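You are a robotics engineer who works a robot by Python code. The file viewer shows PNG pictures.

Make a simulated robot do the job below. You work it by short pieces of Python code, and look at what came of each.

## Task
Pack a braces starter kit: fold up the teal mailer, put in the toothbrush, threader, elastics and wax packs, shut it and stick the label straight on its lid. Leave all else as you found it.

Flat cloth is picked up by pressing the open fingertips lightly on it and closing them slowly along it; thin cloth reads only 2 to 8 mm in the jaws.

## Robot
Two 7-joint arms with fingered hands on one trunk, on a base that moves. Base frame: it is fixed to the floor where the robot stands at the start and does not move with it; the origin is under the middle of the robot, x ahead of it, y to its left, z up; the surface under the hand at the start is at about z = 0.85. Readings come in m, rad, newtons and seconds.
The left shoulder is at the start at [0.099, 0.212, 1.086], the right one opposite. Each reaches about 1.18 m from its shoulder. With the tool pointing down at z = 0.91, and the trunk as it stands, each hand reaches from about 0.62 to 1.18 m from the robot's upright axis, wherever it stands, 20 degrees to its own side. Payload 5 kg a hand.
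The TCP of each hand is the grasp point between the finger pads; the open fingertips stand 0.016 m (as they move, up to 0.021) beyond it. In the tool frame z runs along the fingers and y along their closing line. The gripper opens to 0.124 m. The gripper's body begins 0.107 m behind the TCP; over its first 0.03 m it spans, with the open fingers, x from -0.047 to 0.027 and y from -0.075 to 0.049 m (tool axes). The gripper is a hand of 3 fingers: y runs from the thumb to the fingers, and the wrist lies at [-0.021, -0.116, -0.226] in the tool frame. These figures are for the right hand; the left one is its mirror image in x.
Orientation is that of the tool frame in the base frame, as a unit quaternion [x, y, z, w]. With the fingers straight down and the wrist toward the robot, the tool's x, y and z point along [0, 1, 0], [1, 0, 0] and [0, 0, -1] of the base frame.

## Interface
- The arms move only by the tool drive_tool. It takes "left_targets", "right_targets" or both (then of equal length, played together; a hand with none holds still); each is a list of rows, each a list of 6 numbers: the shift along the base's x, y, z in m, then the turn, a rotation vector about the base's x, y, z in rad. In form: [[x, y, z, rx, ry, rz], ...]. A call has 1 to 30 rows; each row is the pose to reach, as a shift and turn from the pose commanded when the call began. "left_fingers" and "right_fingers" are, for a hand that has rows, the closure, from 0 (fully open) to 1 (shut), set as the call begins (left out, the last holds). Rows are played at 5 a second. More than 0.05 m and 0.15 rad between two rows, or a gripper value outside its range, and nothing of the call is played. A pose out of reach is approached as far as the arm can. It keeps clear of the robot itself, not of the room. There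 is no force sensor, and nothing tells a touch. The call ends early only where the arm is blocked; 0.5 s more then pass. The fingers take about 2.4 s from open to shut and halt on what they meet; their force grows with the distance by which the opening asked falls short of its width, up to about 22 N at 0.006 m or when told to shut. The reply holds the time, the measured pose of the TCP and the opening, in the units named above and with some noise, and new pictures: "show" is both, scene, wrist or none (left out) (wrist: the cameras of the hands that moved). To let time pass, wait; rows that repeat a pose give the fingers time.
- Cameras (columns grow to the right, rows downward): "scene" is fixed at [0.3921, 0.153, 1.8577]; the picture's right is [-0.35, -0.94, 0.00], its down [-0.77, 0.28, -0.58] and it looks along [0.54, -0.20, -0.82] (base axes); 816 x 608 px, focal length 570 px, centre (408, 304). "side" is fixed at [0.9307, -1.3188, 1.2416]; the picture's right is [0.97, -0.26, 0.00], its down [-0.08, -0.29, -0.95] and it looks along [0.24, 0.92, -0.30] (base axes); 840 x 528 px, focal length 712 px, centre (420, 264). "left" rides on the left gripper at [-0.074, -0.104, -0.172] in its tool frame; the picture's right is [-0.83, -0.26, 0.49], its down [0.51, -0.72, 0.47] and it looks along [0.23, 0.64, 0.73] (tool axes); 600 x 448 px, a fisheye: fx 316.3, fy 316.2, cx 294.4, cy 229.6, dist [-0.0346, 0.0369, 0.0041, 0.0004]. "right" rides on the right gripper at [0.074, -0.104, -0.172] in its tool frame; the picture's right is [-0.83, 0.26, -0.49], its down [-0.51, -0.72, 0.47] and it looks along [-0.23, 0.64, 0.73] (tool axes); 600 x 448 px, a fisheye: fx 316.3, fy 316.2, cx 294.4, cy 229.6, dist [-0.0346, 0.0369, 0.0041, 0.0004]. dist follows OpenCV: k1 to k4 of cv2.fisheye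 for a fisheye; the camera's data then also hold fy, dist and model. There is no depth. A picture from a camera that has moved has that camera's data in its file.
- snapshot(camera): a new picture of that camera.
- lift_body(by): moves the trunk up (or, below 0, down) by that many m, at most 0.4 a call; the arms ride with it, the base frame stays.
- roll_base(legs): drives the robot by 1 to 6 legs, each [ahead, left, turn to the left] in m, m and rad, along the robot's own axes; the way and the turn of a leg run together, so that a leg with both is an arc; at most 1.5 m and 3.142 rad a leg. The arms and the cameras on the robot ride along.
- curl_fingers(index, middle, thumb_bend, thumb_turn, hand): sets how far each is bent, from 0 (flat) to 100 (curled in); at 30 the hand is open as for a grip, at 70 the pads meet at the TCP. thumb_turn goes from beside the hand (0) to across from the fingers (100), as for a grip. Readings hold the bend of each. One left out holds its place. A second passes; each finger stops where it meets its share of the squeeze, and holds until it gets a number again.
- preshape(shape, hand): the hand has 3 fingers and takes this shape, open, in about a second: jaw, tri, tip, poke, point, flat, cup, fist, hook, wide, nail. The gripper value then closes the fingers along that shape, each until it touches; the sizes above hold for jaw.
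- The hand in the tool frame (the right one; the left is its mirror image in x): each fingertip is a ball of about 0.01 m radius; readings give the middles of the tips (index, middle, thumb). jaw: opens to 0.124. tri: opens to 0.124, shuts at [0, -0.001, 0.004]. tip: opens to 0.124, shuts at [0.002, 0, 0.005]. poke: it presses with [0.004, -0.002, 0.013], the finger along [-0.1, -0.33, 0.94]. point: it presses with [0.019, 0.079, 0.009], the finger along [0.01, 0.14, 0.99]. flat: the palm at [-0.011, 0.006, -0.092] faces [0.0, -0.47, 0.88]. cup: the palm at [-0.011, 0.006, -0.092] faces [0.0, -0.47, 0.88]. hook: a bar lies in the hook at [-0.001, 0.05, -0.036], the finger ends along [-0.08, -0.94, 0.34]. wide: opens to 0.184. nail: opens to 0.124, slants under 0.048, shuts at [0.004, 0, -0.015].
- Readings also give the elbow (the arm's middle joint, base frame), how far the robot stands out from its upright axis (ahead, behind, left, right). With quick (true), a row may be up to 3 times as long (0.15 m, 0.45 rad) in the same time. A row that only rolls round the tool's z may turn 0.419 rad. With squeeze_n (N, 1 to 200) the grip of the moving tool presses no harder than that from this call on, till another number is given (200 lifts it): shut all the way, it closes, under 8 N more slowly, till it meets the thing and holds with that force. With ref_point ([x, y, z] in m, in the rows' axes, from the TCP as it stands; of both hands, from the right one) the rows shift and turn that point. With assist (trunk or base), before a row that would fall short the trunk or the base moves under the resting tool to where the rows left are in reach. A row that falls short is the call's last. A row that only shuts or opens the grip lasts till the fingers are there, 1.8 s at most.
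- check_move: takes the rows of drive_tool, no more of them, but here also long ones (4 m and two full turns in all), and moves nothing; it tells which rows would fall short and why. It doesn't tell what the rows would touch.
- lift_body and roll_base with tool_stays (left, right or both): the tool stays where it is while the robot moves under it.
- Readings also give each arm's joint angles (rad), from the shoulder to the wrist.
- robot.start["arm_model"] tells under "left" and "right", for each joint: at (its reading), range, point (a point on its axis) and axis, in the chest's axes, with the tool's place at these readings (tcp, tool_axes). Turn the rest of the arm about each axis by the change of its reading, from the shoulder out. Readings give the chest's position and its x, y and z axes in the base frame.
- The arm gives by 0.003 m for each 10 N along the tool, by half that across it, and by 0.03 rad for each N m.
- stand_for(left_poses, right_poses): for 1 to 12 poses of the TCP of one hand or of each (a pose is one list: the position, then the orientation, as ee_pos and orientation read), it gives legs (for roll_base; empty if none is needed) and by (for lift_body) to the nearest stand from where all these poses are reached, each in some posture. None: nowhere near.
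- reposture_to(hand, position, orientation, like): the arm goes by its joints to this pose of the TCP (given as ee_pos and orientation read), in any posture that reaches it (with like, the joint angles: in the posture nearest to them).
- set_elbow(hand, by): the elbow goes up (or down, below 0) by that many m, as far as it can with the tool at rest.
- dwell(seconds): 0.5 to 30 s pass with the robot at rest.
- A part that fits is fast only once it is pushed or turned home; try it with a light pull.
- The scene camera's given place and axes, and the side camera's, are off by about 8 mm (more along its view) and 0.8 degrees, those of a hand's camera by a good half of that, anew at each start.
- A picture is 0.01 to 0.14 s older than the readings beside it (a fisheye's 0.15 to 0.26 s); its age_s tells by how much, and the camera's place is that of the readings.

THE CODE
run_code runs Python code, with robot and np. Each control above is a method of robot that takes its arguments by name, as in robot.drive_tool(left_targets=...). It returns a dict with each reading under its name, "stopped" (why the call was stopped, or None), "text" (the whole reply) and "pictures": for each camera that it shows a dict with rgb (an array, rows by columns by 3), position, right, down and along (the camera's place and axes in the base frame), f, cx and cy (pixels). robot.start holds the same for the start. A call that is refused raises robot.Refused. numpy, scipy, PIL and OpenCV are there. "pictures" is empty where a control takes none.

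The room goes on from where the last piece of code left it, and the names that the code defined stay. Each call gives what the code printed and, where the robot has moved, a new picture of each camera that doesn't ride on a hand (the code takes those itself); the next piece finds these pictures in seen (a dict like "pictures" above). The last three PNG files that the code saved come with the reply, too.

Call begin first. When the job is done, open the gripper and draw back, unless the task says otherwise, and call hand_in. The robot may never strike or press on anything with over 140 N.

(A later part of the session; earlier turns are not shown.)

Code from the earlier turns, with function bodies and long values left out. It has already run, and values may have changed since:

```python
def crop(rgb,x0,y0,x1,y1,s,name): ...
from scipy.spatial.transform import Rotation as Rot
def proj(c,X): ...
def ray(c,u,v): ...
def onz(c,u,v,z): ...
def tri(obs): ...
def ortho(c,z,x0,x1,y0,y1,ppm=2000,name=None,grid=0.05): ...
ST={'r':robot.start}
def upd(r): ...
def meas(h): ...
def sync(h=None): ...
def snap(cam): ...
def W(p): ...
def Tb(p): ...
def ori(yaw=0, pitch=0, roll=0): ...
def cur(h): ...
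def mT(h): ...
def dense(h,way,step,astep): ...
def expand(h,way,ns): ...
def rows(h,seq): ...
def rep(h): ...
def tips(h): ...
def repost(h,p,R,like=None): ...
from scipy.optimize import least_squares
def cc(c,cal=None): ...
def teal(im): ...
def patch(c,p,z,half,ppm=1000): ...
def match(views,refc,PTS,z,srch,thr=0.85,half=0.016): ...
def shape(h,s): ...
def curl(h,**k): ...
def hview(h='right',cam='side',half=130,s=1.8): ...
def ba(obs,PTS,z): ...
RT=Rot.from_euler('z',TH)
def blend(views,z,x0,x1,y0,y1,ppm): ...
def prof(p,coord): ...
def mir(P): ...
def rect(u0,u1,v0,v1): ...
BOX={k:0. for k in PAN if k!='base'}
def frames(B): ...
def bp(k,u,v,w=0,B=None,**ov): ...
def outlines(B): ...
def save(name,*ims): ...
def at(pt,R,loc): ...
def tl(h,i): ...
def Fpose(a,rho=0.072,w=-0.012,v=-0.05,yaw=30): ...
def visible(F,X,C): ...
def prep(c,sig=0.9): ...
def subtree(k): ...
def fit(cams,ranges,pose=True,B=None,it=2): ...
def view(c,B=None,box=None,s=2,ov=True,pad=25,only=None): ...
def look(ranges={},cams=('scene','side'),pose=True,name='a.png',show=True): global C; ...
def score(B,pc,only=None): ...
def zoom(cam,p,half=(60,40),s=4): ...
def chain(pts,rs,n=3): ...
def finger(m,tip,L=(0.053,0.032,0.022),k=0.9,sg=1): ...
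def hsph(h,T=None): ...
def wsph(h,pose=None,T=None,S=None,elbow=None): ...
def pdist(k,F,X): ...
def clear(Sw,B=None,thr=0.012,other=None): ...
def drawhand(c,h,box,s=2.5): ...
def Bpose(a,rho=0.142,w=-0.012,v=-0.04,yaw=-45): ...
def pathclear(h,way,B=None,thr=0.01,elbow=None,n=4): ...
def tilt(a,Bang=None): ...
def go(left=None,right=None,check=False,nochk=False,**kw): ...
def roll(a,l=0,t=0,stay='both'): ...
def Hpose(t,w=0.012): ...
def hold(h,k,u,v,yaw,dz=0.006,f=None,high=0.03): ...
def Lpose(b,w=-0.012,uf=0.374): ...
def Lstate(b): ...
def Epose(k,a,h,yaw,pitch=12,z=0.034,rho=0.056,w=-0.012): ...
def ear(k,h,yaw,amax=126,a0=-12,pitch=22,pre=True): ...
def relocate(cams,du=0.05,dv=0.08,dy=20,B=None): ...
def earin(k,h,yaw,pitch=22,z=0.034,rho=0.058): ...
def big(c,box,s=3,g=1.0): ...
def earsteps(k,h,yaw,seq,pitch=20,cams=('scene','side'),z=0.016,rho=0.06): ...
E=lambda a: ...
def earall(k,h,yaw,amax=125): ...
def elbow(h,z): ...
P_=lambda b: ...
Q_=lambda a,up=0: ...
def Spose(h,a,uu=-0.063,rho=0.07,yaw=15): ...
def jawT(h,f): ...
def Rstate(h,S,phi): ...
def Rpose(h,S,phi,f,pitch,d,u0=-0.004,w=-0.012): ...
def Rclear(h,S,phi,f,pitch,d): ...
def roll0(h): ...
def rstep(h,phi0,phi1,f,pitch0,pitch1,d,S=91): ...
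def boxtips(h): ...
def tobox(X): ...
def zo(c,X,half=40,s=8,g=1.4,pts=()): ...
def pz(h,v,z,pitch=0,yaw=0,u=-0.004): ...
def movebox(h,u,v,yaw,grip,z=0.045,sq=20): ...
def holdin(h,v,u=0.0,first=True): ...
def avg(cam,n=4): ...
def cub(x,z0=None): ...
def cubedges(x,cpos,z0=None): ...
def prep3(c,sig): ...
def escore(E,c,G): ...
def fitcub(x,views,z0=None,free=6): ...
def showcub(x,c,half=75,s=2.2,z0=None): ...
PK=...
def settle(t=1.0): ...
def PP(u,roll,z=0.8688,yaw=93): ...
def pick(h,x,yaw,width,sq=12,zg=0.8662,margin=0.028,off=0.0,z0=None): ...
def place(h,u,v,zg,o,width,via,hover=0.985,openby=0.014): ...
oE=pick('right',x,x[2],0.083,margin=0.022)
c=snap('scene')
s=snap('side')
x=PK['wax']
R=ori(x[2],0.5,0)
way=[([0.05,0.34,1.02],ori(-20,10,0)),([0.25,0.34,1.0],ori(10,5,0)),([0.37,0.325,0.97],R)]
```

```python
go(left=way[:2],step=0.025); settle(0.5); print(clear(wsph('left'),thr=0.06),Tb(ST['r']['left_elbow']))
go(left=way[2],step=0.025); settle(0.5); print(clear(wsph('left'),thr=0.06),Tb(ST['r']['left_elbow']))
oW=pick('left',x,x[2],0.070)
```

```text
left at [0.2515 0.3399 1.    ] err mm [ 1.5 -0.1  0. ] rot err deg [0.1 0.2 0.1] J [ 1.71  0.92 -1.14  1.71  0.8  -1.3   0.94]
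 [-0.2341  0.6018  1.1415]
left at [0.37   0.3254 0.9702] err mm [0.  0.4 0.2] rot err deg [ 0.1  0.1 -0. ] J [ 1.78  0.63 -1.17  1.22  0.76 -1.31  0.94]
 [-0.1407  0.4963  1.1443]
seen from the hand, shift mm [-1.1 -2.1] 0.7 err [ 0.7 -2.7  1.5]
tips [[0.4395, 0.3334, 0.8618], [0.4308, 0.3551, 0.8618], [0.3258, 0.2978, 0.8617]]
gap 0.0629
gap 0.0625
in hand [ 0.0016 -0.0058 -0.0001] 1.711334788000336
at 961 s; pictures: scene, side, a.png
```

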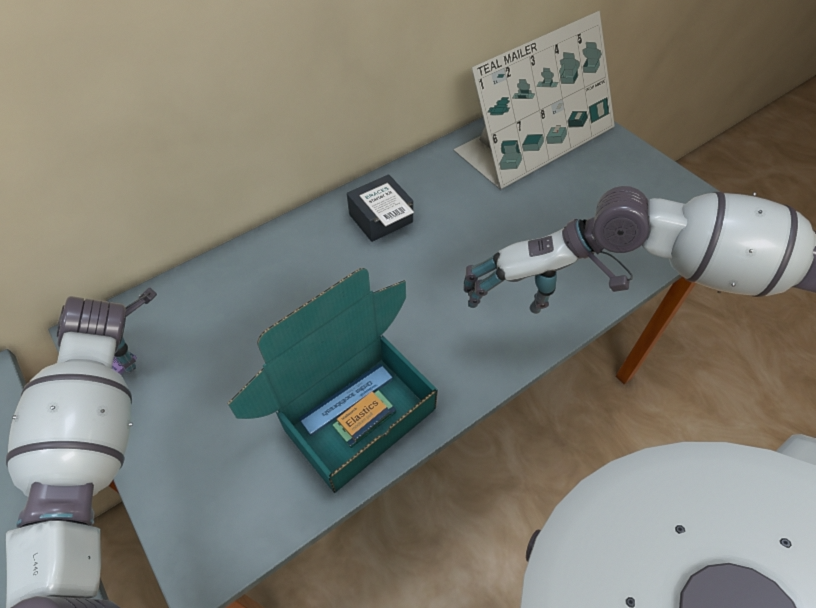

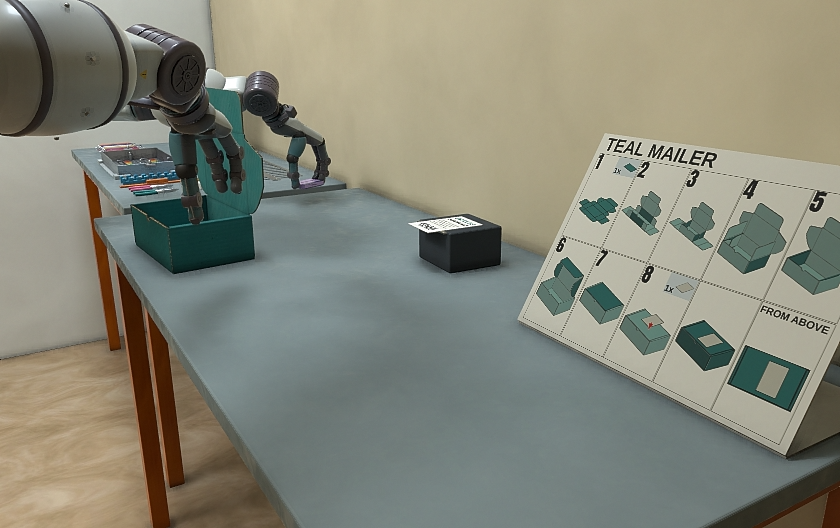

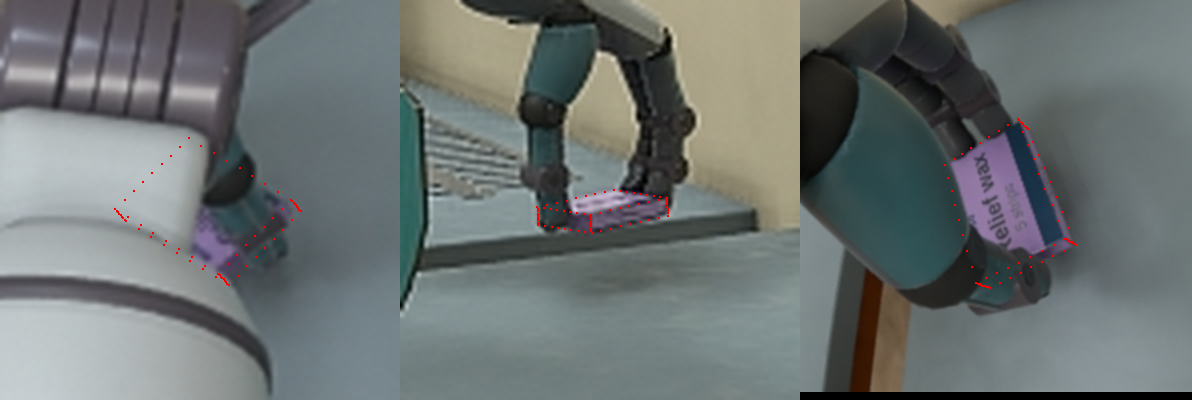

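```python
go(left=[([0.375,0.325,0.95],None),([0.34,0.33,0.99],None)],step=0.015,quiet=True)
place('left',-0.005,-0.002,0.8688+0.0133+0.0125,oW,0.068,[([0.22,0.34],ori(0,0.5,0)),([0.05,0.34],ori(-45,0.5,0)),([-0.035,0.31],None)],hover=0.99)
```

```text
left at [-0.0081 -0.0094  0.9633] err mm [ 1.3 -0.7 -1.7] rot err deg [ 0.1 -0.2 -0. ] J [ 1.67  0.67 -1.23  1.99  1.5  -1.15 -0.25]
gap 0.0624 wrist-T:17
{'F': 89.0, 'B': 88.0, 'lid': 2.0, 'eFL': 90.0, 'eBL': 90.0, 'SL': 90.0, 'rL': 90.0, 'iL': 90.0, 'eFR': 90.0, 'eBR': 90.0, 'SR': 90.0, 'rR': 90.0, 'iR': 90.0, 'u': -0.0019, 'v': -0.0005, 'yaw': 4.5}
err [ 1.   0.2 -1.1] [[-0.0131, -0.0475, 0.0372], [0.0104, -0.0468, 0.0364], [-0.0067, 0.0379, 0.0368]] 0.0626
err [ 0.9  0.2 -0.9] [[-0.014, -0.0592, 0.0366], [0.01, -0.0577, 0.0374], [-0.0058, 0.0444, 0.0374]] 0.0843
{'F': 89.0, 'B': 88.0, 'lid': 2.0, 'eFL': 90.0, 'eBL': 90.0, 'SL': 90.0, 'rL': 90.0, 'iL': 90.0, 'eFR': 90.0, 'eBR': 90.0, 'SR': 90.0, 'rR': 90.0, 'iR': 90.0, 'u': -0.0024, 'v': -0.0, 'yaw': 4.7}
at 983 s; pictures: scene, side, a.png
```

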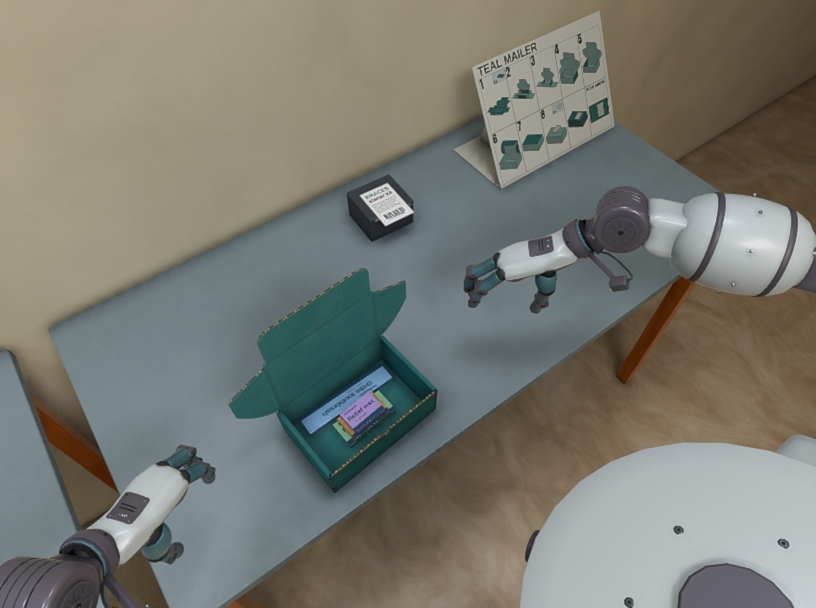

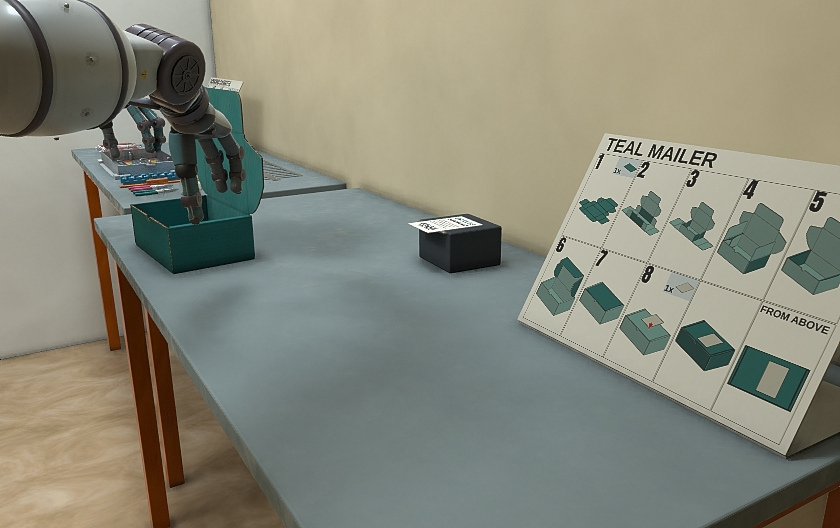

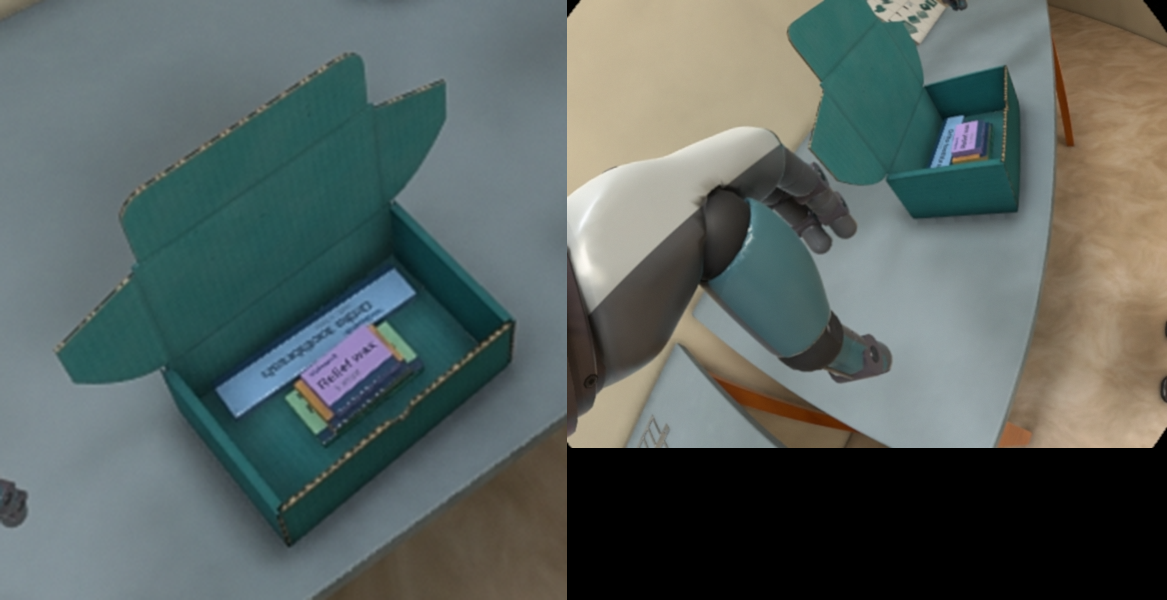

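```python
s=avg('side',6)
save('a.png',big(s,(520,230,690,380),7,1.2))
save('b.png',big(s,(660,280,830,430),6,1.2))
```

```text
at 983 s; pictures: a.png, b.png
```

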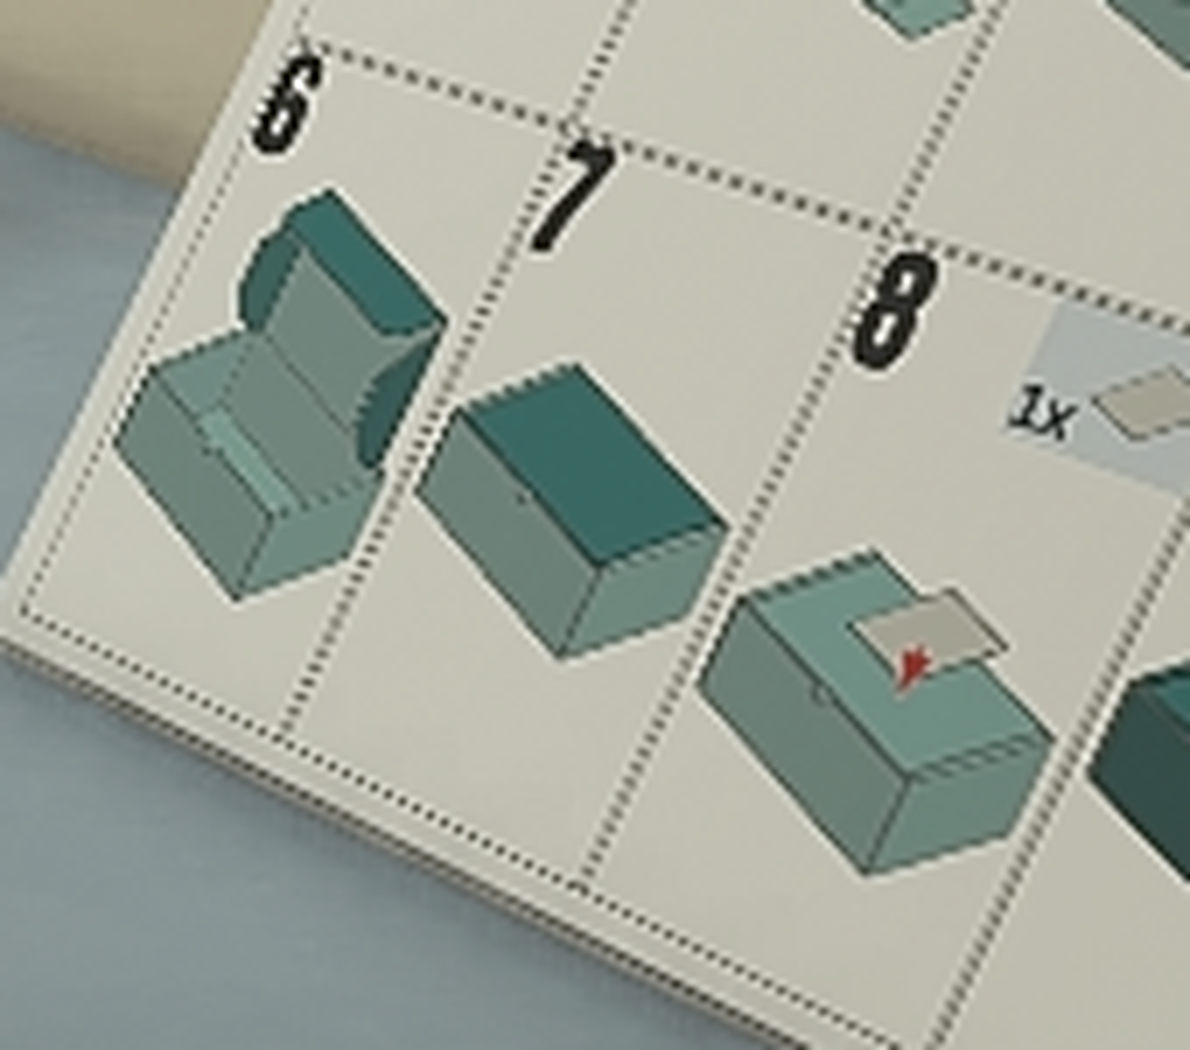

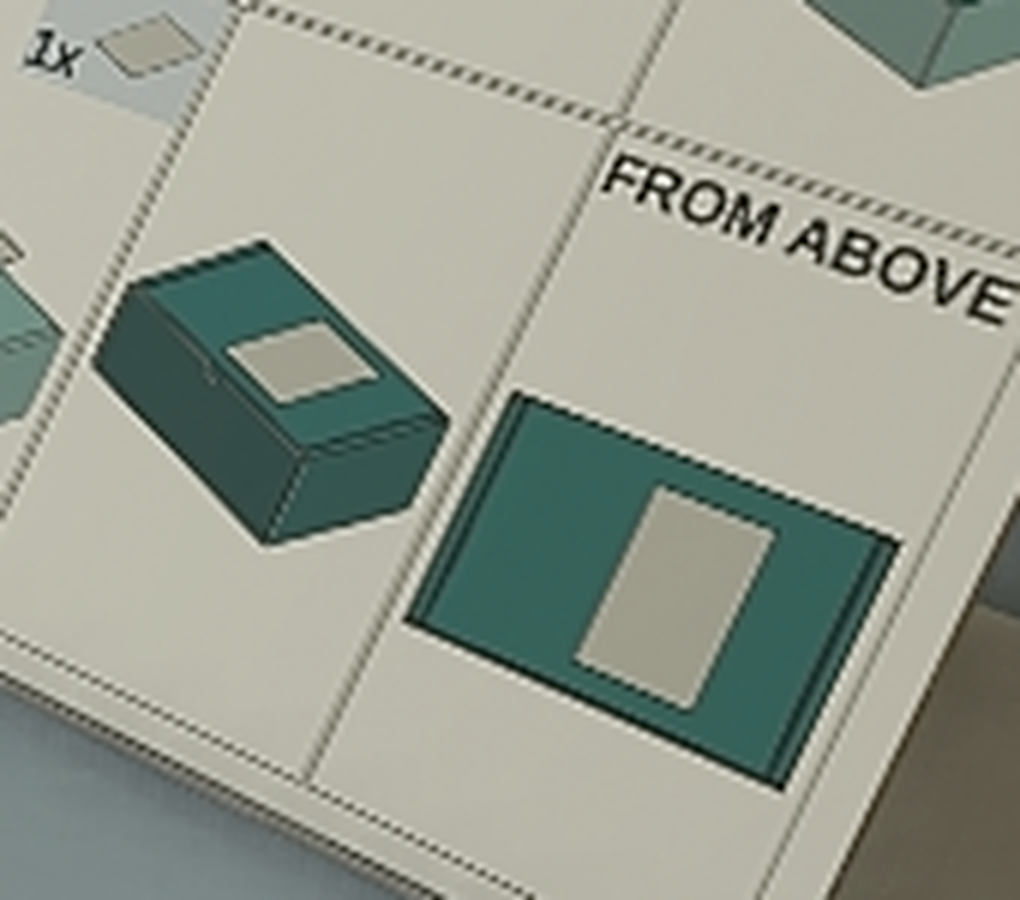

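```python
AM=robot.start['arm_model']
def fk(h,q):
    m=AM[h]; r=ST['r']; Rc=np.array(r['chest axes']).T; Rc=Rot.from_matrix(Rc).as_matrix(); pc=np.array(r['chest position'])
    R=np.eye(3); t=np.zeros(3); pts=[]
    for a,p,ax,x in zip(m['at'],m['point'],m['axis'],q):
        p=np.array(p); pts.append(R@p+t); Q=Rot.from_rotvec(np.array(ax)/np.linalg.norm(ax)*(x-a)).as_matrix()
        t=R@(p-Q@p)+t; R=R@Q
    tcp=R@np.array(m['tcp'])+t; Rt=Rot.from_matrix(Rc@R@np.array(m['tool_axes']).T)
    return Tb(Rc@tcp+pc),RT.inv()*Rt,np.array([Tb(Rc@p+pc) for p in pts])
def ik(h,pose,q0=None,w=0.01):
    q0=np.array(ST['r'][h+'_joint angles'] if q0 is None else q0); rg=np.array(AM[h]['range'])
    def f(q):
        p,R,_=fk(h,q); return np.r_[(p-pose[0])*5,(R*pose[1].inv()).as_rotvec(),(q-q0)*w]
    r=least_squares(f,np.clip(q0,rg[:,0]+0.03,rg[:,1]-0.03),bounds=(rg[:,0]+0.02,rg[:,1]-0.02)); return r.x,np.linalg.norm(r.fun[:6])
p,R,pts=fk('right',ST['r']['right_joint angles']); print(p,mT('right')[0],pts.round(3),Tb(ST['r']['right_elbow']))
def sideR(a,h='right',tiltu=0):
    s=1 if h=='right' else -1
    return Rot.from_euler('z',BOX['yaw'],degrees=True)*Rot.from_euler('y',-a,degrees=True)*Rot.from_euler('z',-s*tiltu,degrees=True)*ori(0,0,s*90)
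def Tpose(T,lead=0,d=0.05,v=-0.078,lid=None):
    lid=BOX['lid'] if lid is None else lid
    R=sideR(T+lead+lid+BOX['B']-90)
    return at(bp('T',0.3088+d,v,0,T=T,lid=lid),R,[0,0,0.004])
q=None
for T in (0,20,40,60,80,103):
    ps=Tpose(T,min(T,15)); q,e=ik('right',ps,q); P=fk('right',q)[2]
    print(T,ps[0].round(3),q.round(2),round(e,4),'elbow',P[3].round(3),'wrist',P[5].round(3),clear(wsph('right',ps,T=jawT('right',1.0),elbow=P[3]),{**BOX,'T':T},0.02))
p0=Tpose(0); pre=(p0[0]-p0[1].apply([0,0,0.08]),p0[1])
go(right=[([-0.0,-0.3,1.1],ori(20,5,45)),pre,p0]+[Tpose(T,15) for T in(20,40,60,80,103)],check=True)
```

```text
[-0.0368 -0.3103  1.018 ] [-0.0387 -0.308   1.0171] [[-0.543 -0.095  1.236]
 [-0.544 -0.179  1.236]
 [-0.544 -0.322  1.234]
 [-0.507 -0.657  1.229]
 [-0.369 -0.608  1.225]
 [-0.119 -0.442  1.22 ]
 [-0.094 -0.411  1.182]] [-0.5067 -0.6564  1.2303]
0 [ 0.083 -0.075  1.134] [ 1.32  1.09 -0.95  1.99  2.51 -0.25  0.33] 0.0001 elbow [-0.353 -0.593  1.088] wrist [-0.014 -0.309  1.113] index-T:-2 middle-T:-1 thumb-T:-1
20 [ 0.066 -0.077  1.131] [ 0.88  0.74 -0.38  1.9   2.55 -0.54 -0.41] 0.0002 elbow [-0.377 -0.495  0.916] wrist [ 0.002 -0.308  1.047] index-T:-5 thumb-T:-1 middle-T:3
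40 [ 0.051 -0.078  1.122] [ 0.82  0.56 -0.24  1.83  2.57 -0.8  -0.76] 0.0001 elbow [-0.377 -0.43   0.863] wrist [ 0.021 -0.307  1.015] index-T:-5 thumb-T:-1 middle-T:3
60 [ 0.04  -0.079  1.109] [ 0.84  0.44 -0.17  1.72  2.59 -1.07 -1.07] 0.0001 elbow [-0.361 -0.379  0.841] wrist [ 0.049 -0.304  0.992] index-T:-5 thumb-T:-1 middle-T:3 arm-TABLE:9
80 [ 0.034 -0.079  1.093] [ 0.89  0.36 -0.13  1.61  2.59 -1.34 -1.35] 0.0001 elbow [-0.334 -0.344  0.838] wrist [ 0.084 -0.302  0.979] arm-TABLE:-5 index-T:-5 thumb-T:-1 middle-T:3 palm-wR:19
103 [ 0.035 -0.079  1.073] [ 0.97  0.3  -0.11  1.48  2.56 -1.64 -1.66] 0.0001 elbow [-0.297 -0.319  0.85 ] wrist [ 0.126 -0.298  0.981] index-T:-5 arm-TABLE:-1 thumb-T:-1 middle-T:3 palm-wR:10 thumb-wR:11
every row is in reach
right fingertips at the last pose, as now bent (base frame): [[0.856, 0.02, 1.12], [0.876, 0.028, 1.131], [0.914, 0.042, 1.02]]
at 983 s; pictures: scene, side
```

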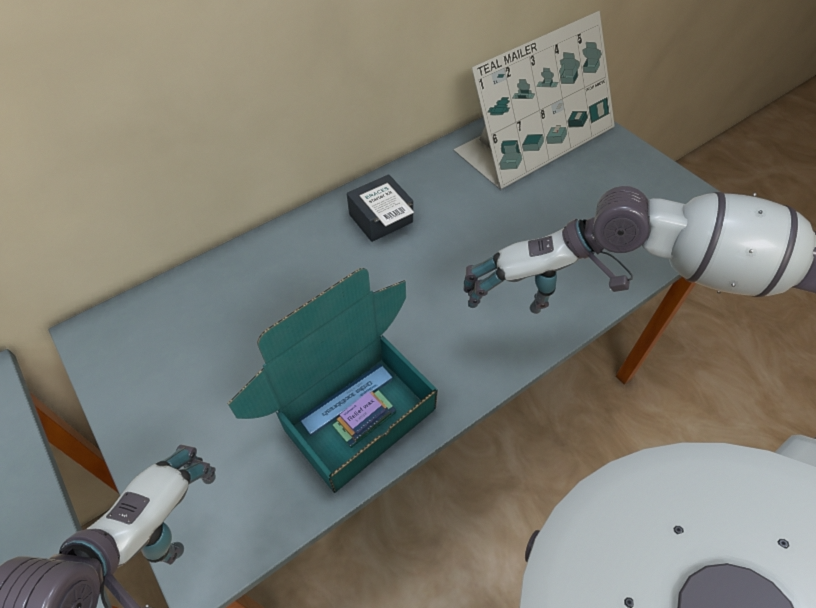

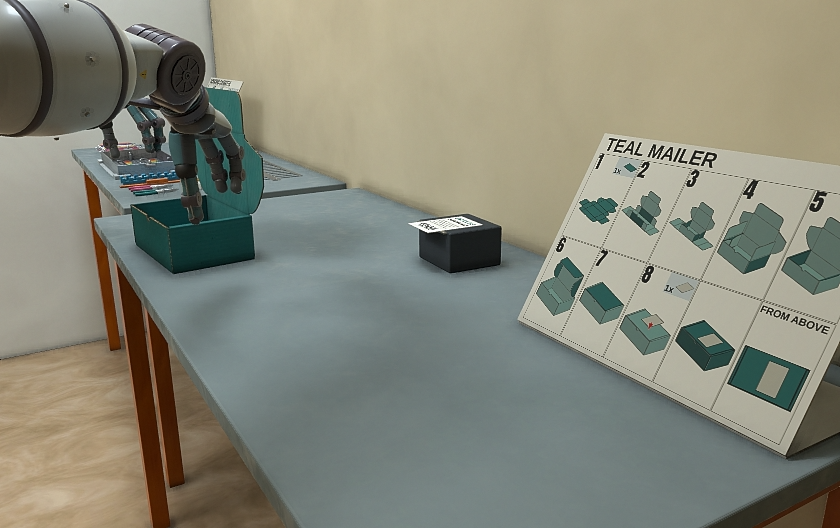

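```python
PACKS={'tooth':([0.029,-0.094,0],[0.068,0.094,0.0155]),'thr':([-0.032,-0.058,0],[0.022,0.052,0.0145]),'top':([-0.033,-0.047,0],[0.023,0.041,0.039])}
def packclear(Sw):
    A=np.concatenate(list(Sw.values())); X=tobox(A[:,:3]); out=[]
    for k,(lo,hi) in PACKS.items():
        out.append((np.linalg.norm(np.maximum(np.maximum(lo-X,X-hi),0),axis=1)-A[:,3]).min())
    return np.array(out)
def minclear(Sw,B,keys):
    F=frames(B); A=np.concatenate(list(Sw.values()))
    return np.array([(pdist(k,F,A[:,:3])-A[:,3]).min() for k in keys])
def holdpose(u,v,yaw,roll=0,dz=0):
    q=bp('base',u,v); q[2]=0.8675+dz; return (q,ori(BOX['yaw']+yaw,0.5,roll))
res=[]
for f in (0.0,0.2,0.4):
    S=hsph('left',jawT('left',f))
    for yaw in (-90,-80,-70,-60,-50,-40):
        for u in (-0.015,-0.022,-0.029,-0.036,-0.043):
            for v in (-0.03,-0.015,0,0.015,0.03,0.045,0.06):
                ps=holdpose(u,v,yaw); Sw=wsph('left',ps,S=S,elbow=np.array([-0.4,0.55,1.15]))
                a=packclear(Sw).min()
                if a<0.002: continue
                b=minclear(Sw,BOX,['F','iL','iR','rL']).min()
                if b<0.002: continue
                c=min(minclear(Sw,{**BOX,'T':T,'lid':l},['T','lid']).min() for T,l in((60,8),(85,8),(105,8)))
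                d=min(minclear(Sw,{**BOX,'wR':w,'T':72,'lid':l},['wR','T','wL']).min() for w,l in((60,18),(122,5)))
                res.append((round(min(a,b,c,d),4),f,yaw,u,v,np.round([a,b,c,d],3)))
res.sort(key=lambda r:-r[0])
for r in res[:25]: print(r)
```

```text
(np.float64(-0.0368), 0.0, -70, -0.029, -0.015, array([ 0.006,  0.007, -0.015, -0.037]))
(np.float64(-0.0384), 0.0, -90, -0.036, 0, array([ 0.004,  0.016, -0.035, -0.038]))
(np.float64(-0.0385), 0.0, -90, -0.043, 0, array([ 0.004,  0.011, -0.031, -0.039]))
(np.float64(-0.0399), 0.0, -90, -0.029, 0, array([ 0.004,  0.016, -0.04 , -0.038]))
(np.float64(-0.0408), 0.0, -80, -0.043, -0.015, array([ 0.013,  0.004, -0.021, -0.041]))
(np.float64(-0.0408), 0.2, -80, -0.043, -0.015, array([ 0.003,  0.004, -0.021, -0.041]))
(np.float64(-0.0425), 0.0, -90, -0.022, 0, array([ 0.003,  0.016, -0.042, -0.038]))
(np.float64(-0.0434), 0.0, -80, -0.036, -0.015, array([ 0.007,  0.005, -0.027, -0.043]))
(np.float64(-0.0434), 0.2, -80, -0.036, -0.015, array([ 0.003,  0.011, -0.027, -0.043]))
(np.float64(-0.045), 0.0, -90, -0.015, 0, array([ 0.003,  0.016, -0.045, -0.039]))
at 983 s; pictures: none, as the robot has not moved
```

```python
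res=[]
for f in (0.6,0.7,0.8):
    S=hsph('left',jawT('left',f))
    for yaw in (-25,-15,-8,0):
        for u in (-0.014,-0.018,-0.022):
            for v in (0.074,0.077,0.08,0.083,0.086):
                ps=holdpose(u,v,yaw); Sw=wsph('left',ps,S=S,elbow=np.array([-0.4,0.55,1.15]))
                a=packclear(Sw).min()
                b=minclear(Sw,BOX,['F','iL','iR','rL']).min()
                c=min(minclear(Sw,{**BOX,'T':T,'lid':l},['T','lid']).min() for T,l in((60,8),(85,8),(105,8)))
                d=min(minclear(Sw,{**BOX,'wR':w,'T':72,'lid':l},['wR','T','wL']).min() for w,l in((60,18),(122,5)))
                res.append((round(min(a,b,c,d),4),f,yaw,u,v,np.round([a,b,c,d],3)))
res.sort(key=lambda r:-r[0])
for r in res[:10]: print(r)
def ike(h,pose,ze,q0=None):
    q0=np.array(ST['r'][h+'_joint angles'] if q0 is None else q0); rg=np.array(AM[h]['range'])
    def f(q):
        p,R,P=fk(h,q); return np.r_[(p-pose[0])*5,(R*pose[1].inv()).as_rotvec(),(P[3,2]-ze)*0.5,(q-q0)*0.002]
    r=least_squares(f,np.clip(q0,rg[:,0]+0.03,rg[:,1]-0.03),bounds=(rg[:,0]+0.02,rg[:,1]-0.02)); return r.x,np.linalg.norm(r.fun[:6])
for ze in (1.1,1.0):
  q=None
  for T in (0,40,80,103):
    ps=Tpose(T,0); q,e=ike('right',ps,ze,q); P=fk('right',q)[2]
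    print(T,q.round(2),round(e,4),'elbow',P[3].round(3),'wrist',P[5].round(3),clear(wsph('right',ps,T=jawT('right',1.0),elbow=P[3]),{**BOX,'T':T},0.04))
```

```text
(np.float64(-0.0051), 0.8, 0, -0.018, 0.086, array([-0.003, -0.005,  0.036,  0.033]))
(np.float64(-0.0052), 0.8, 0, -0.018, 0.083, array([-0.005, -0.005,  0.036,  0.033]))
(np.float64(-0.0054), 0.8, 0, -0.014, 0.086, array([-0.005, -0.003,  0.032,  0.03 ]))
(np.float64(-0.0062), 0.8, 0, -0.014, 0.083, array([-0.006, -0.001,  0.032,  0.029]))
(np.float64(-0.0065), 0.8, -25, -0.022, 0.08, array([-0.007, -0.006,  0.037,  0.033]))
(np.float64(-0.0065), 0.8, -25, -0.022, 0.083, array([-0.007, -0.006,  0.037,  0.035]))
(np.float64(-0.0071), 0.8, 0, -0.018, 0.08, array([-0.007, -0.005,  0.036,  0.032]))
(np.float64(-0.0072), 0.8, -25, -0.022, 0.077, array([-0.007, -0.006,  0.037,  0.032]))
(np.float64(-0.0075), 0.7, 0, -0.014, 0.083, array([-0.008, -0.005,  0.029,  0.029]))
(np.float64(-0.0075), 0.7, 0, -0.014, 0.086, array([-0.008, -0.005,  0.029,  0.03 ]))
0 [ 1.37  1.11 -1.01  1.99  2.63 -0.23  0.23] 0.0 elbow [-0.351 -0.596  1.1  ] wrist [-0.014 -0.309  1.113] index-T:-2 middle-T:-1 thumb-T:-1 middle-lid:24 thumb-lid:40
40 [ 0.9   0.83 -0.48  1.91  2.84 -0.54 -0.73] 0.0162 elbow [-0.382 -0.523  0.945] wrist [-0.005 -0.31   1.036] index-T:-2 middle-T:-1 thumb-T:0 middle-lid:24 palm-wR:38 thumb-lid:40
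80 [ 0.89  0.6  -0.37  1.69  2.84 -1.07 -1.35] 0.0159 elbow [-0.356 -0.441  0.882] wrist [ 0.055 -0.306  0.979] index-T:-2 middle-T:-1 thumb-T:0 arm-TABLE:16 palm-wR:22 middle-lid:24 middle-wR:39 thumb-wR:39 thumb-lid:40
103 [ 0.98  0.55 -0.41  1.54  2.84 -1.37 -1.69] 0.0147 elbow [-0.318 -0.42   0.889] wrist [ 0.101 -0.302  0.968] index-T:-2 middle-T:-1 thumb-T:-1 palm-wR:12 arm-TABLE:13 thumb-wR:22 middle-lid:24 thumb-lid:28 wrist-wR:31 middle-wR:37
0 [ 1.04  0.94 -0.56  1.99  1.97 -0.43  0.77] 0.0 elbow [-0.364 -0.555  1.   ] wrist [-0.014 -0.309  1.113] index-T:-2 middle-T:-1 thumb-T:-1 middle-lid:24 thumb-lid:40
40 [ 0.89  0.82 -0.47  1.91  2.84 -0.54 -0.74] 0.0062 elbow [-0.383 -0.52   0.941] wrist [-0.005 -0.309  1.033] index-T:-2 middle-T:-1 thumb-T:0 middle-lid:24 palm-wR:38 thumb-lid:40
80 [ 0.89  0.6  -0.36  1.69  2.84 -1.07 -1.36] 0.0087 elbow [-0.357 -0.439  0.88 ] wrist [ 0.054 -0.305  0.977] index-T:-2 middle-T:-1 thumb-T:0 arm-TABLE:15 palm-wR:22 middle-lid:24 middle-wR:39 thumb-wR:39 thumb-lid:40
103 [ 0.98  0.55 -0.4   1.54  2.84 -1.37 -1.69] 0.0078 elbow [-0.319 -0.418  0.887] wrist [ 0.101 -0.301  0.967] index-T:-2 middle-T:-1 thumb-T:-1 arm-TABLE:12 palm-wR:12 thumb-wR:22 middle-lid:24 thumb-lid:28 wrist-wR:31 middle-wR:37
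at 983 s; pictures: none, as the robot has not moved
```

```python
for f in (0.8,1.0):
    S=hsph('left',jawT('left',f)); ps=holdpose(-0.018,0.08,0); Sw=wsph('left',ps,S=S,elbow=np.array([-0.4,0.55,1.15]))
    print(clear(Sw,thr=0.012)); print({k:packclear({k:v}).round(3) for k,v in Sw.items() if k in('index','middle','thumb')})
    print(np.c_[tobox(Sw['thumb'][:,:3]),Sw['thumb'][:,3]][::3].round(3)); print(np.c_[tobox(Sw['index'][:,:3]),Sw['index'][:,3]][::3].round(3))
def Tpose(T,lead=0,g=0,d=0.05,v=-0.078,lid=None):
    lid=BOX['lid'] if lid is None else lid
    R=Rot.from_euler('z',BOX['yaw'],degrees=True)*Rot.from_euler('y',-(T+lead+lid+BOX['B']-90),degrees=True)*ori(0,0,90-g)
    return at(bp('T',0.3088+d,v,0,T=T,lid=lid),R,[0,0,0.004])
for g in (0,25,45):
 for q0 in ([1.4,1.3,-1.0,2.0,2.2,-0.6,0.0],[1.4,1.3,-1.0,2.0,-0.5,0.6,2.6]):
  q=q0; print('g',g)
  for T in (0,40,80,103):
    ps=Tpose(T,0,g); q,e=ike('right',ps,1.1,q); P=fk('right',q)[2]
    print(T,q.round(2),round(e,4),'elbow',P[3].round(3),'wrist',P[5].round(3),clear({k:v for k,v in wsph('right',ps,T=jawT('right',1.0),elbow=P[3]).items() if k not in('index','middle')},{**BOX,'T':T},0.03))
```

```text
thumb-F:-5 index-base:-1 middle-base:-1 thumb-base:0 index-TABLE:1 middle-TABLE:1 thumb-TABLE:2 middle-iL:3 middle-rL:4 middle-eBL:8 palm-iL:10 palm-rL:10 middle-SL:11 middle-eFL:12
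{'index': array([-0.003,  0.008,  0.018]), 'middle': array([-0.007,  0.032,  0.043]), 'thumb': array([0.06 , 0.019, 0.029])}
[[-0.062  0.076  0.123  0.021]
 [-0.066  0.078  0.063  0.016]
 [-0.055  0.079  0.029  0.013]
 [-0.041  0.08   0.011  0.01 ]]
[[0.021 0.068 0.102 0.012]
 [0.036 0.07  0.051 0.012]
 [0.023 0.071 0.022 0.012]
 [0.004 0.072 0.011 0.01 ]]
index-base:-1 middle-base:-1 thumb-base:0 index-TABLE:1 middle-TABLE:1 thumb-TABLE:2 middle-iL:3 thumb-F:3 middle-rL:4 middle-eBL:8 middle-eFL:10 palm-iL:10 palm-rL:10 middle-SL:11
{'index': array([0.007, 0.008, 0.017]), 'middle': array([0.003, 0.032, 0.043]), 'thumb': array([0.047, 0.017, 0.026])}
[[-0.062  0.076  0.123  0.021]
 [-0.054  0.078  0.064  0.016]
 [-0.041  0.079  0.03   0.013]
 [-0.029  0.08   0.011  0.01 ]]
[[ 0.021  0.068  0.102  0.012]
 [ 0.026  0.07   0.049  0.012]
 [ 0.01   0.071  0.021  0.012]
 [-0.008  0.072  0.011  0.01 ]]
g 0
0 [ 1.37  1.11 -1.01  1.99  2.63 -0.23  0.23] 0.0 elbow [-0.351 -0.596  1.1  ] wrist [-0.014 -0.309  1.113] thumb-T:-1
40 [ 0.9   0.83 -0.48  1.91  2.84 -0.54 -0.73] 0.0162 elbow [-0.382 -0.523  0.945] wrist [-0.005 -0.31   1.036] thumb-T:0
80 [ 0.89  0.6  -0.37  1.69  2.84 -1.07 -1.35] 0.0159 elbow [-0.356 -0.441  0.882] wrist [ 0.055 -0.306  0.979] thumb-T:0 arm-TABLE:16 palm-wR:22
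103 [ 0.98  0.55 -0.41  1.54  2.84 -1.37 -1.69] 0.0147 elbow [-0.318 -0.42   0.889] wrist [ 0.101 -0.302  0.968] thumb-T:-1 palm-wR:12 arm-TABLE:13 thumb-wR:22 thumb-lid:28
g 0
0 [ 1.52  1.14 -1.21  1.99 -0.09  0.2   2.98] 0.0053 elbow [-0.345 -0.602  1.132] wrist [-0.014 -0.309  1.111] thumb-T:-1
40 [ 1.43  1.09 -1.24  1.91  0.66  0.63  1.6 ] 0.0 elbow [-0.34  -0.591  1.1  ] wrist [-0.005 -0.309  1.032] thumb-T:0
80 [ 1.56  0.98 -1.46  1.69  0.58  1.17  1.07] 0.0 elbow [-0.286 -0.559  1.1  ] wrist [ 0.054 -0.304  0.975] thumb-T:0 palm-wR:22
103 [ 1.61  0.9  -1.51  1.54  0.45  1.42  0.81] 0.0 elbow [-0.252 -0.533  1.1  ] wrist [ 0.1   -0.3    0.965] thumb-T:-1 palm-wR:12 thumb-wR:22 thumb-lid:28
g 25
0 [ 1.4   1.06 -0.82  2.04  1.58 -0.63  1.07] 0.0 elbow [-0.331 -0.586  1.1  ] wrist [-0.015 -0.297  1.212] thumb-T:0
40 [ 1.26  1.17 -0.95  2.14  0.76  0.1   1.28] 0.0001 elbow [-0.387 -0.611  1.1  ] wrist [-0.069 -0.301  1.108] thumb-T:0
80 [ 1.4   1.12 -1.34  1.97  0.87  0.82  0.55] 0.0 elbow [-0.354 -0.597  1.1  ] wrist [-0.045 -0.299  0.992] thumb-T:0
103 [ 1.54  1.02 -1.54  1.79  0.75  1.19  0.32] 0.0 elbow [-0.306 -0.572  1.1  ] wrist [ 0.003 -0.296  0.943] thumb-T:-1
g 25
0 [ 2.52  1.1  -2.22  2.04 -0.06  0.11  2.98] 0.0369 elbow [-0.322 -0.594  1.327] wrist [-0.015 -0.3    1.201] thumb-T:0
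40 [ 1.25  1.17 -0.94  2.14  0.74  0.1   1.3 ] 0.0002 elbow [-0.387 -0.611  1.099] wrist [-0.069 -0.302  1.108] thumb-T:0
80 [ 1.4   1.12 -1.34  1.97  0.87  0.82  0.55] 0.0 elbow [-0.354 -0.597  1.1  ] wrist [-0.045 -0.299  0.992] thumb-T:0
103 [ 1.54  1.02 -1.54  1.79  0.75  1.19  0.32] 0.0 elbow [-0.306 -0.572  1.1  ] wrist [ 0.003 -0.296  0.943] thumb-T:-1
g 45
0 [ 1.48  0.96 -0.76  2.06  1.34 -1.04  1.13] 0.0 elbow [-0.286 -0.56   1.1  ] wrist [-0.018 -0.257  1.281] thumb-T:-1
40 [ 1.24  1.17 -0.84  2.3   0.34 -0.37  1.55] 0.0 elbow [-0.388 -0.611  1.1  ] wrist [-0.117 -0.266  1.161] thumb-T:0
80 [ 1.33  1.17 -1.31  2.17  1.38  0.73 -0.16] 0.0 elbow [-0.38  -0.608  1.1  ] wrist [-0.116 -0.266  1.004] thumb-T:0
103 [ 1.52  1.06 -1.62  1.96  1.08  1.16 -0.19] 0.0 elbow [-0.322 -0.581  1.1  ] wrist [-0.068 -0.262  0.927] thumb-T:-1 wrist-TABLE:20
g 45
0 [ 2.84  0.91 -2.55  2.04 -0.09  0.08  2.98] 0.1347 elbow [-0.308 -0.546  1.435] wrist [-0.01  -0.275  1.25 ] thumb-T:-1
40 [ 1.24  1.17 -0.84  2.3   0.33 -0.36  1.55] 0.0 elbow [-0.388 -0.611  1.1  ] wrist [-0.117 -0.266  1.161] thumb-T:0
80 [ 1.33  1.17 -1.31  2.17  1.38  0.73 -0.16] 0.0 elbow [-0.38  -0.608  1.1  ] wrist [-0.116 -0.266  1.004] thumb-T:0
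103 [ 1.52  1.06 -1.62  1.96  1.08  1.16 -0.19] 0.0 elbow [-0.322 -0.581  1.1  ] wrist [-0.068 -0.262  0.927] thumb-T:-1 wrist-TABLE:20
at 983 s; pictures: none, as the robot has not moved
```

```python
off=np.array([-0.07,-0.12,0.01])
def sh(ps,o): return (ps[0]+o,ps[1])
w0=[([-0.03,-0.28,1.10],ori(25,5,30)),sh(Tpose(0,0,25),off)]
pathclear('right',w0,thr=0.02)
go(right=w0,rf=0.75); settle(0.5); print(Tb(ST['r']['right_elbow']))
for T in (20,35,50,65,80,92,103):
    go(right=sh(Tpose(T,0,25),off),astep=0.06); print(T,Tb(ST['r']['right_elbow']).round(3),clear(wsph('right'),thr=0.04))
    if Tb(ST['r']['right_elbow'])[2]<0.97: break
```

```text
right at [ 0.0159 -0.1955  1.1435] err mm [ 2.4 -0.6 -2.3] rot err deg [0.1 0.2 0.1] J [ 1.38  1.42 -0.9   2.09  2.18 -0.52  0.57]
[-0.4619 -0.6477  1.1976]
right at [-0.0015 -0.1962  1.1423] err mm [ 2.6  0.2 -0.4] rot err deg [ 0.   0.1 -0.3] J [ 1.02  1.48 -0.66  2.17  2.78 -0.26 -0.32]
20 [-0.496 -0.656  1.201] 
right at [-0.015  -0.1996  1.136 ] err mm [ 1.1 -2.3 -0.5] rot err deg [-0.  -0.1 -0.3] J [ 0.42  1.27 -0.04  2.18  2.76 -0.31 -0.62]
35 [-0.522 -0.632  1.1  ] 
right at [-0.0258 -0.1982  1.1254] err mm [ 0.2 -0.1 -2. ] rot err deg [ 0.1 -0.3 -0.2] J [ 0.38  0.94  0.11  2.16  2.5  -0.49 -0.69]
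50 [-0.542 -0.563  0.955]
at 992 s; pictures: scene, side
```

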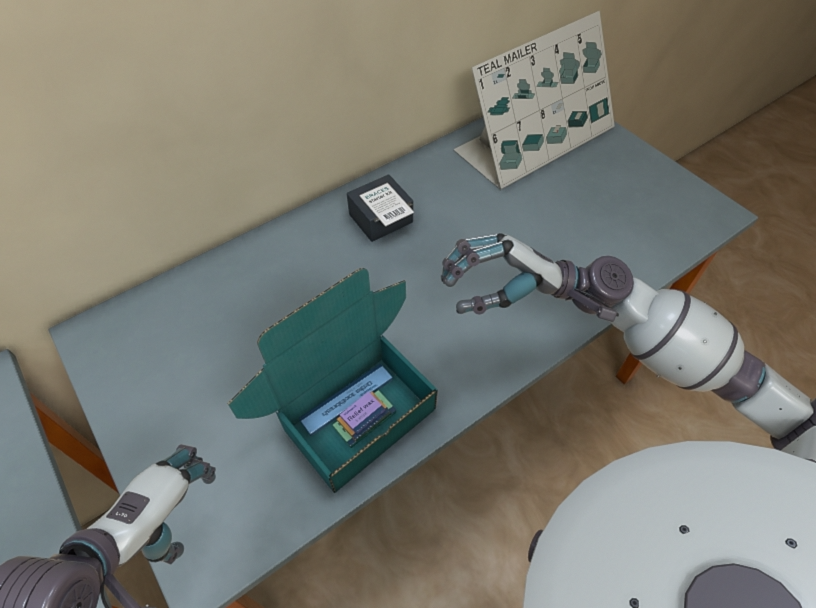

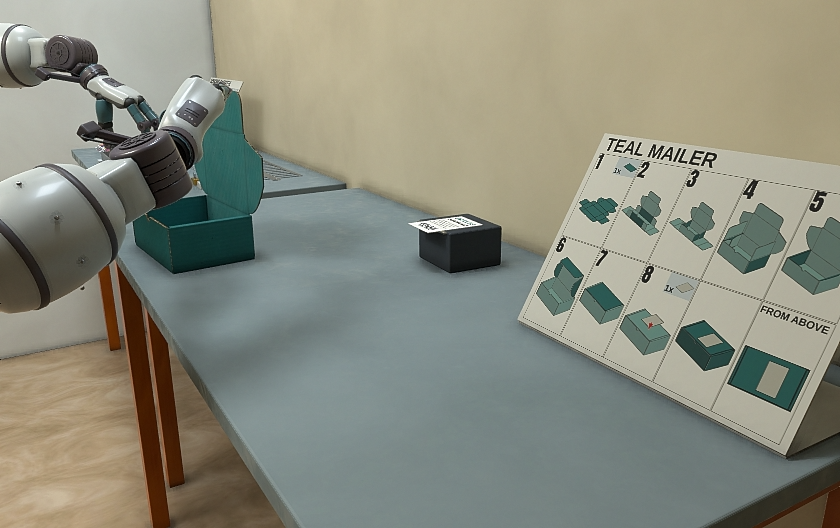

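```python
ps=sh(Tpose(65,0,20),[-0.03,-0.3,0.12])
go(right=(ps[0],None)); go(right=ps); print(Tb(ST['r']['right_elbow']))
q,e=ike('right',ps,1.12,[1.3,1.15,-1.2,2.0,0.8,0.6,0.8]); print(q,e)
repost('right',ps[0],ps[1],like=q); print(Tb(ST['r']['right_elbow']))
```

```text
right at [ 0.0079 -0.3795  1.2266] err mm [ 0.8 -0.7  0.7] rot err deg [ 0.1 -0.1  0.4] J [ 0.55  0.96  0.36  1.84  2.48 -0.88 -0.45]
right at [ 0.0085 -0.3769  1.2258] err mm [ 1.4  2.  -0.1] rot err deg [ 0.3 -0.1  0. ] J [ 0.7   0.74  0.38  1.76  2.5  -1.07 -0.64]
[-0.4413 -0.5128  0.9165]
[0.4704 1.311  0.0319 1.7553 0.2478 0.9408 1.7818] 2.1203588400111952e-05
right at [ 0.0073 -0.3789  1.2256] err mm [ 0.2 -0.1 -0.3] rot err deg [-0.1  0.   0.1] J [0.07 1.7  0.09 1.76 0.78 1.14 1.37]
[-0.4927 -0.6512  1.2862]
at 999 s; pictures: scene, side
```

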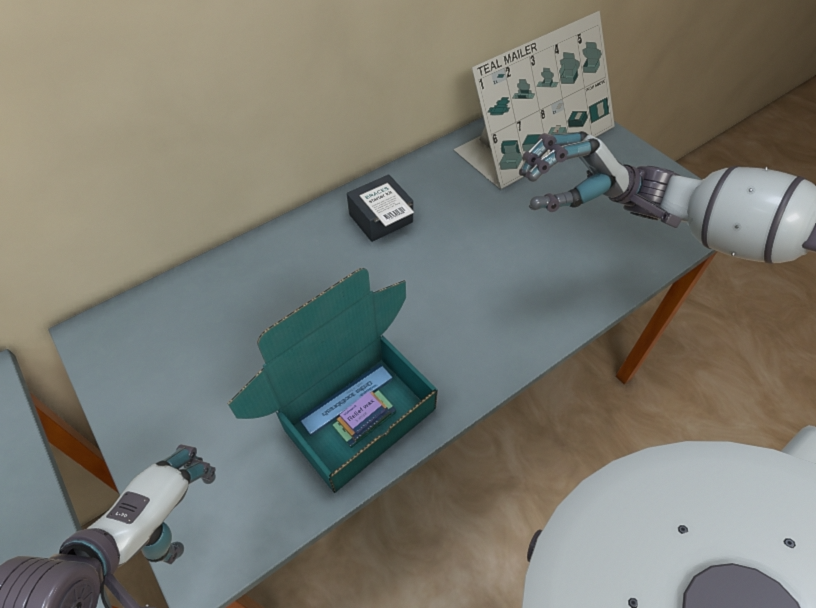

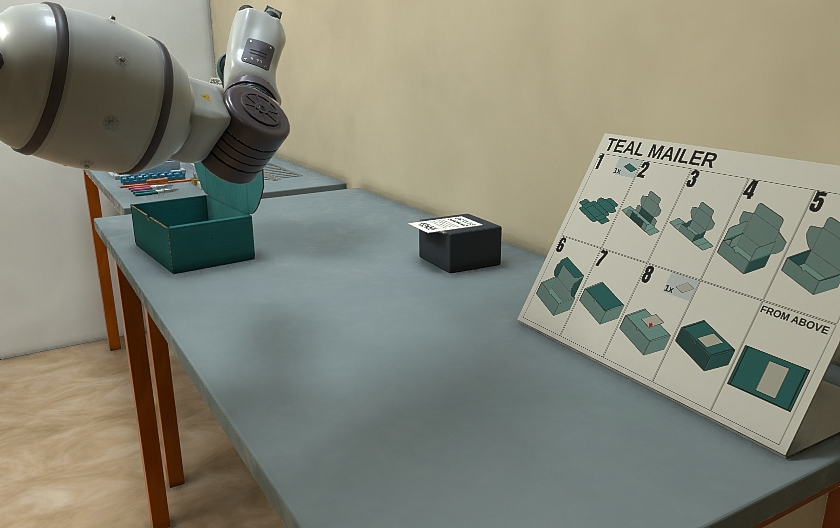

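```python
G=15
go(right=sh(Tpose(65,0,G),off)); print(Tb(ST['r']['right_elbow']).round(3))
for T in (80,92,103,80,50,30,15):
    go(right=sh(Tpose(T,0,G),off),astep=0.06); print(T,Tb(ST['r']['right_elbow']).round(3),clear(wsph('right'),thr=0.04))
    if Tb(ST['r']['right_elbow'])[2]<0.97: break
```

```text
right at [-0.0325 -0.1985  1.1161] err mm [0.2 0.4 0.4] rot err deg [ 0.  -0.1  0.2] J [-0.53  1.94  0.36  2.01  1.07  1.23  0.82]
[-0.377 -0.621  1.314]
right at [-0.0369 -0.1987  1.1044] err mm [-0.3  0.5  1.4] rot err deg [ 0.3  0.  -0.1] J [-0.68  2.    0.46  1.92  1.01  1.44  0.61]
80 [-0.343 -0.609  1.298] 
right at [-0.0365 -0.198   1.0928] err mm [0.9 1.3 0.4] rot err deg [-0.   0.1 -0.1] J [-0.78  2.05  0.52  1.85  0.95  1.57  0.45]
92 [-0.317 -0.596  1.284] 
right at [-0.0348 -0.1991  1.082 ] err mm [ 1.2  0.1 -0.7] rot err deg [0.  0.2 0.2] J [-0.85  2.09  0.57  1.78  0.88  1.68  0.31]
103 [-0.296 -0.586  1.274] 
right at [-0.036  -0.1991  1.1027] err mm [ 0.6  0.2 -0.3] rot err deg [ 0.1 -0.2  0.3] J [-0.69  2.    0.46  1.92  1.01  1.44  0.61]
80 [-0.34  -0.609  1.295] 
right at [-0.0259 -0.1977  1.1279] err mm [-0.4  0.7  0.9] rot err deg [ 0.1 -0.4  0.1] J [-0.37  1.91  0.26  2.06  1.1   1.03  1.03]
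50 [-0.402 -0.627  1.328] 
right at [-0.0104 -0.1986  1.1406] err mm [ 1.5 -1.4  2.3] rot err deg [0.1 0.1 0.1] J [-0.14  1.96  0.1   2.1   1.14  0.8   1.36]
30 [-0.416 -0.62   1.374] 
right at [ 0.0009 -0.1956  1.1428] err mm [ 0.6  0.7 -0.6] rot err deg [-0.1 -0.1 -0.3] J [-0.04  2.08  0.    2.11  1.18  0.72  1.61]
15 [-0.403 -0.597  1.426]
at 1012 s; pictures: scene, side
```

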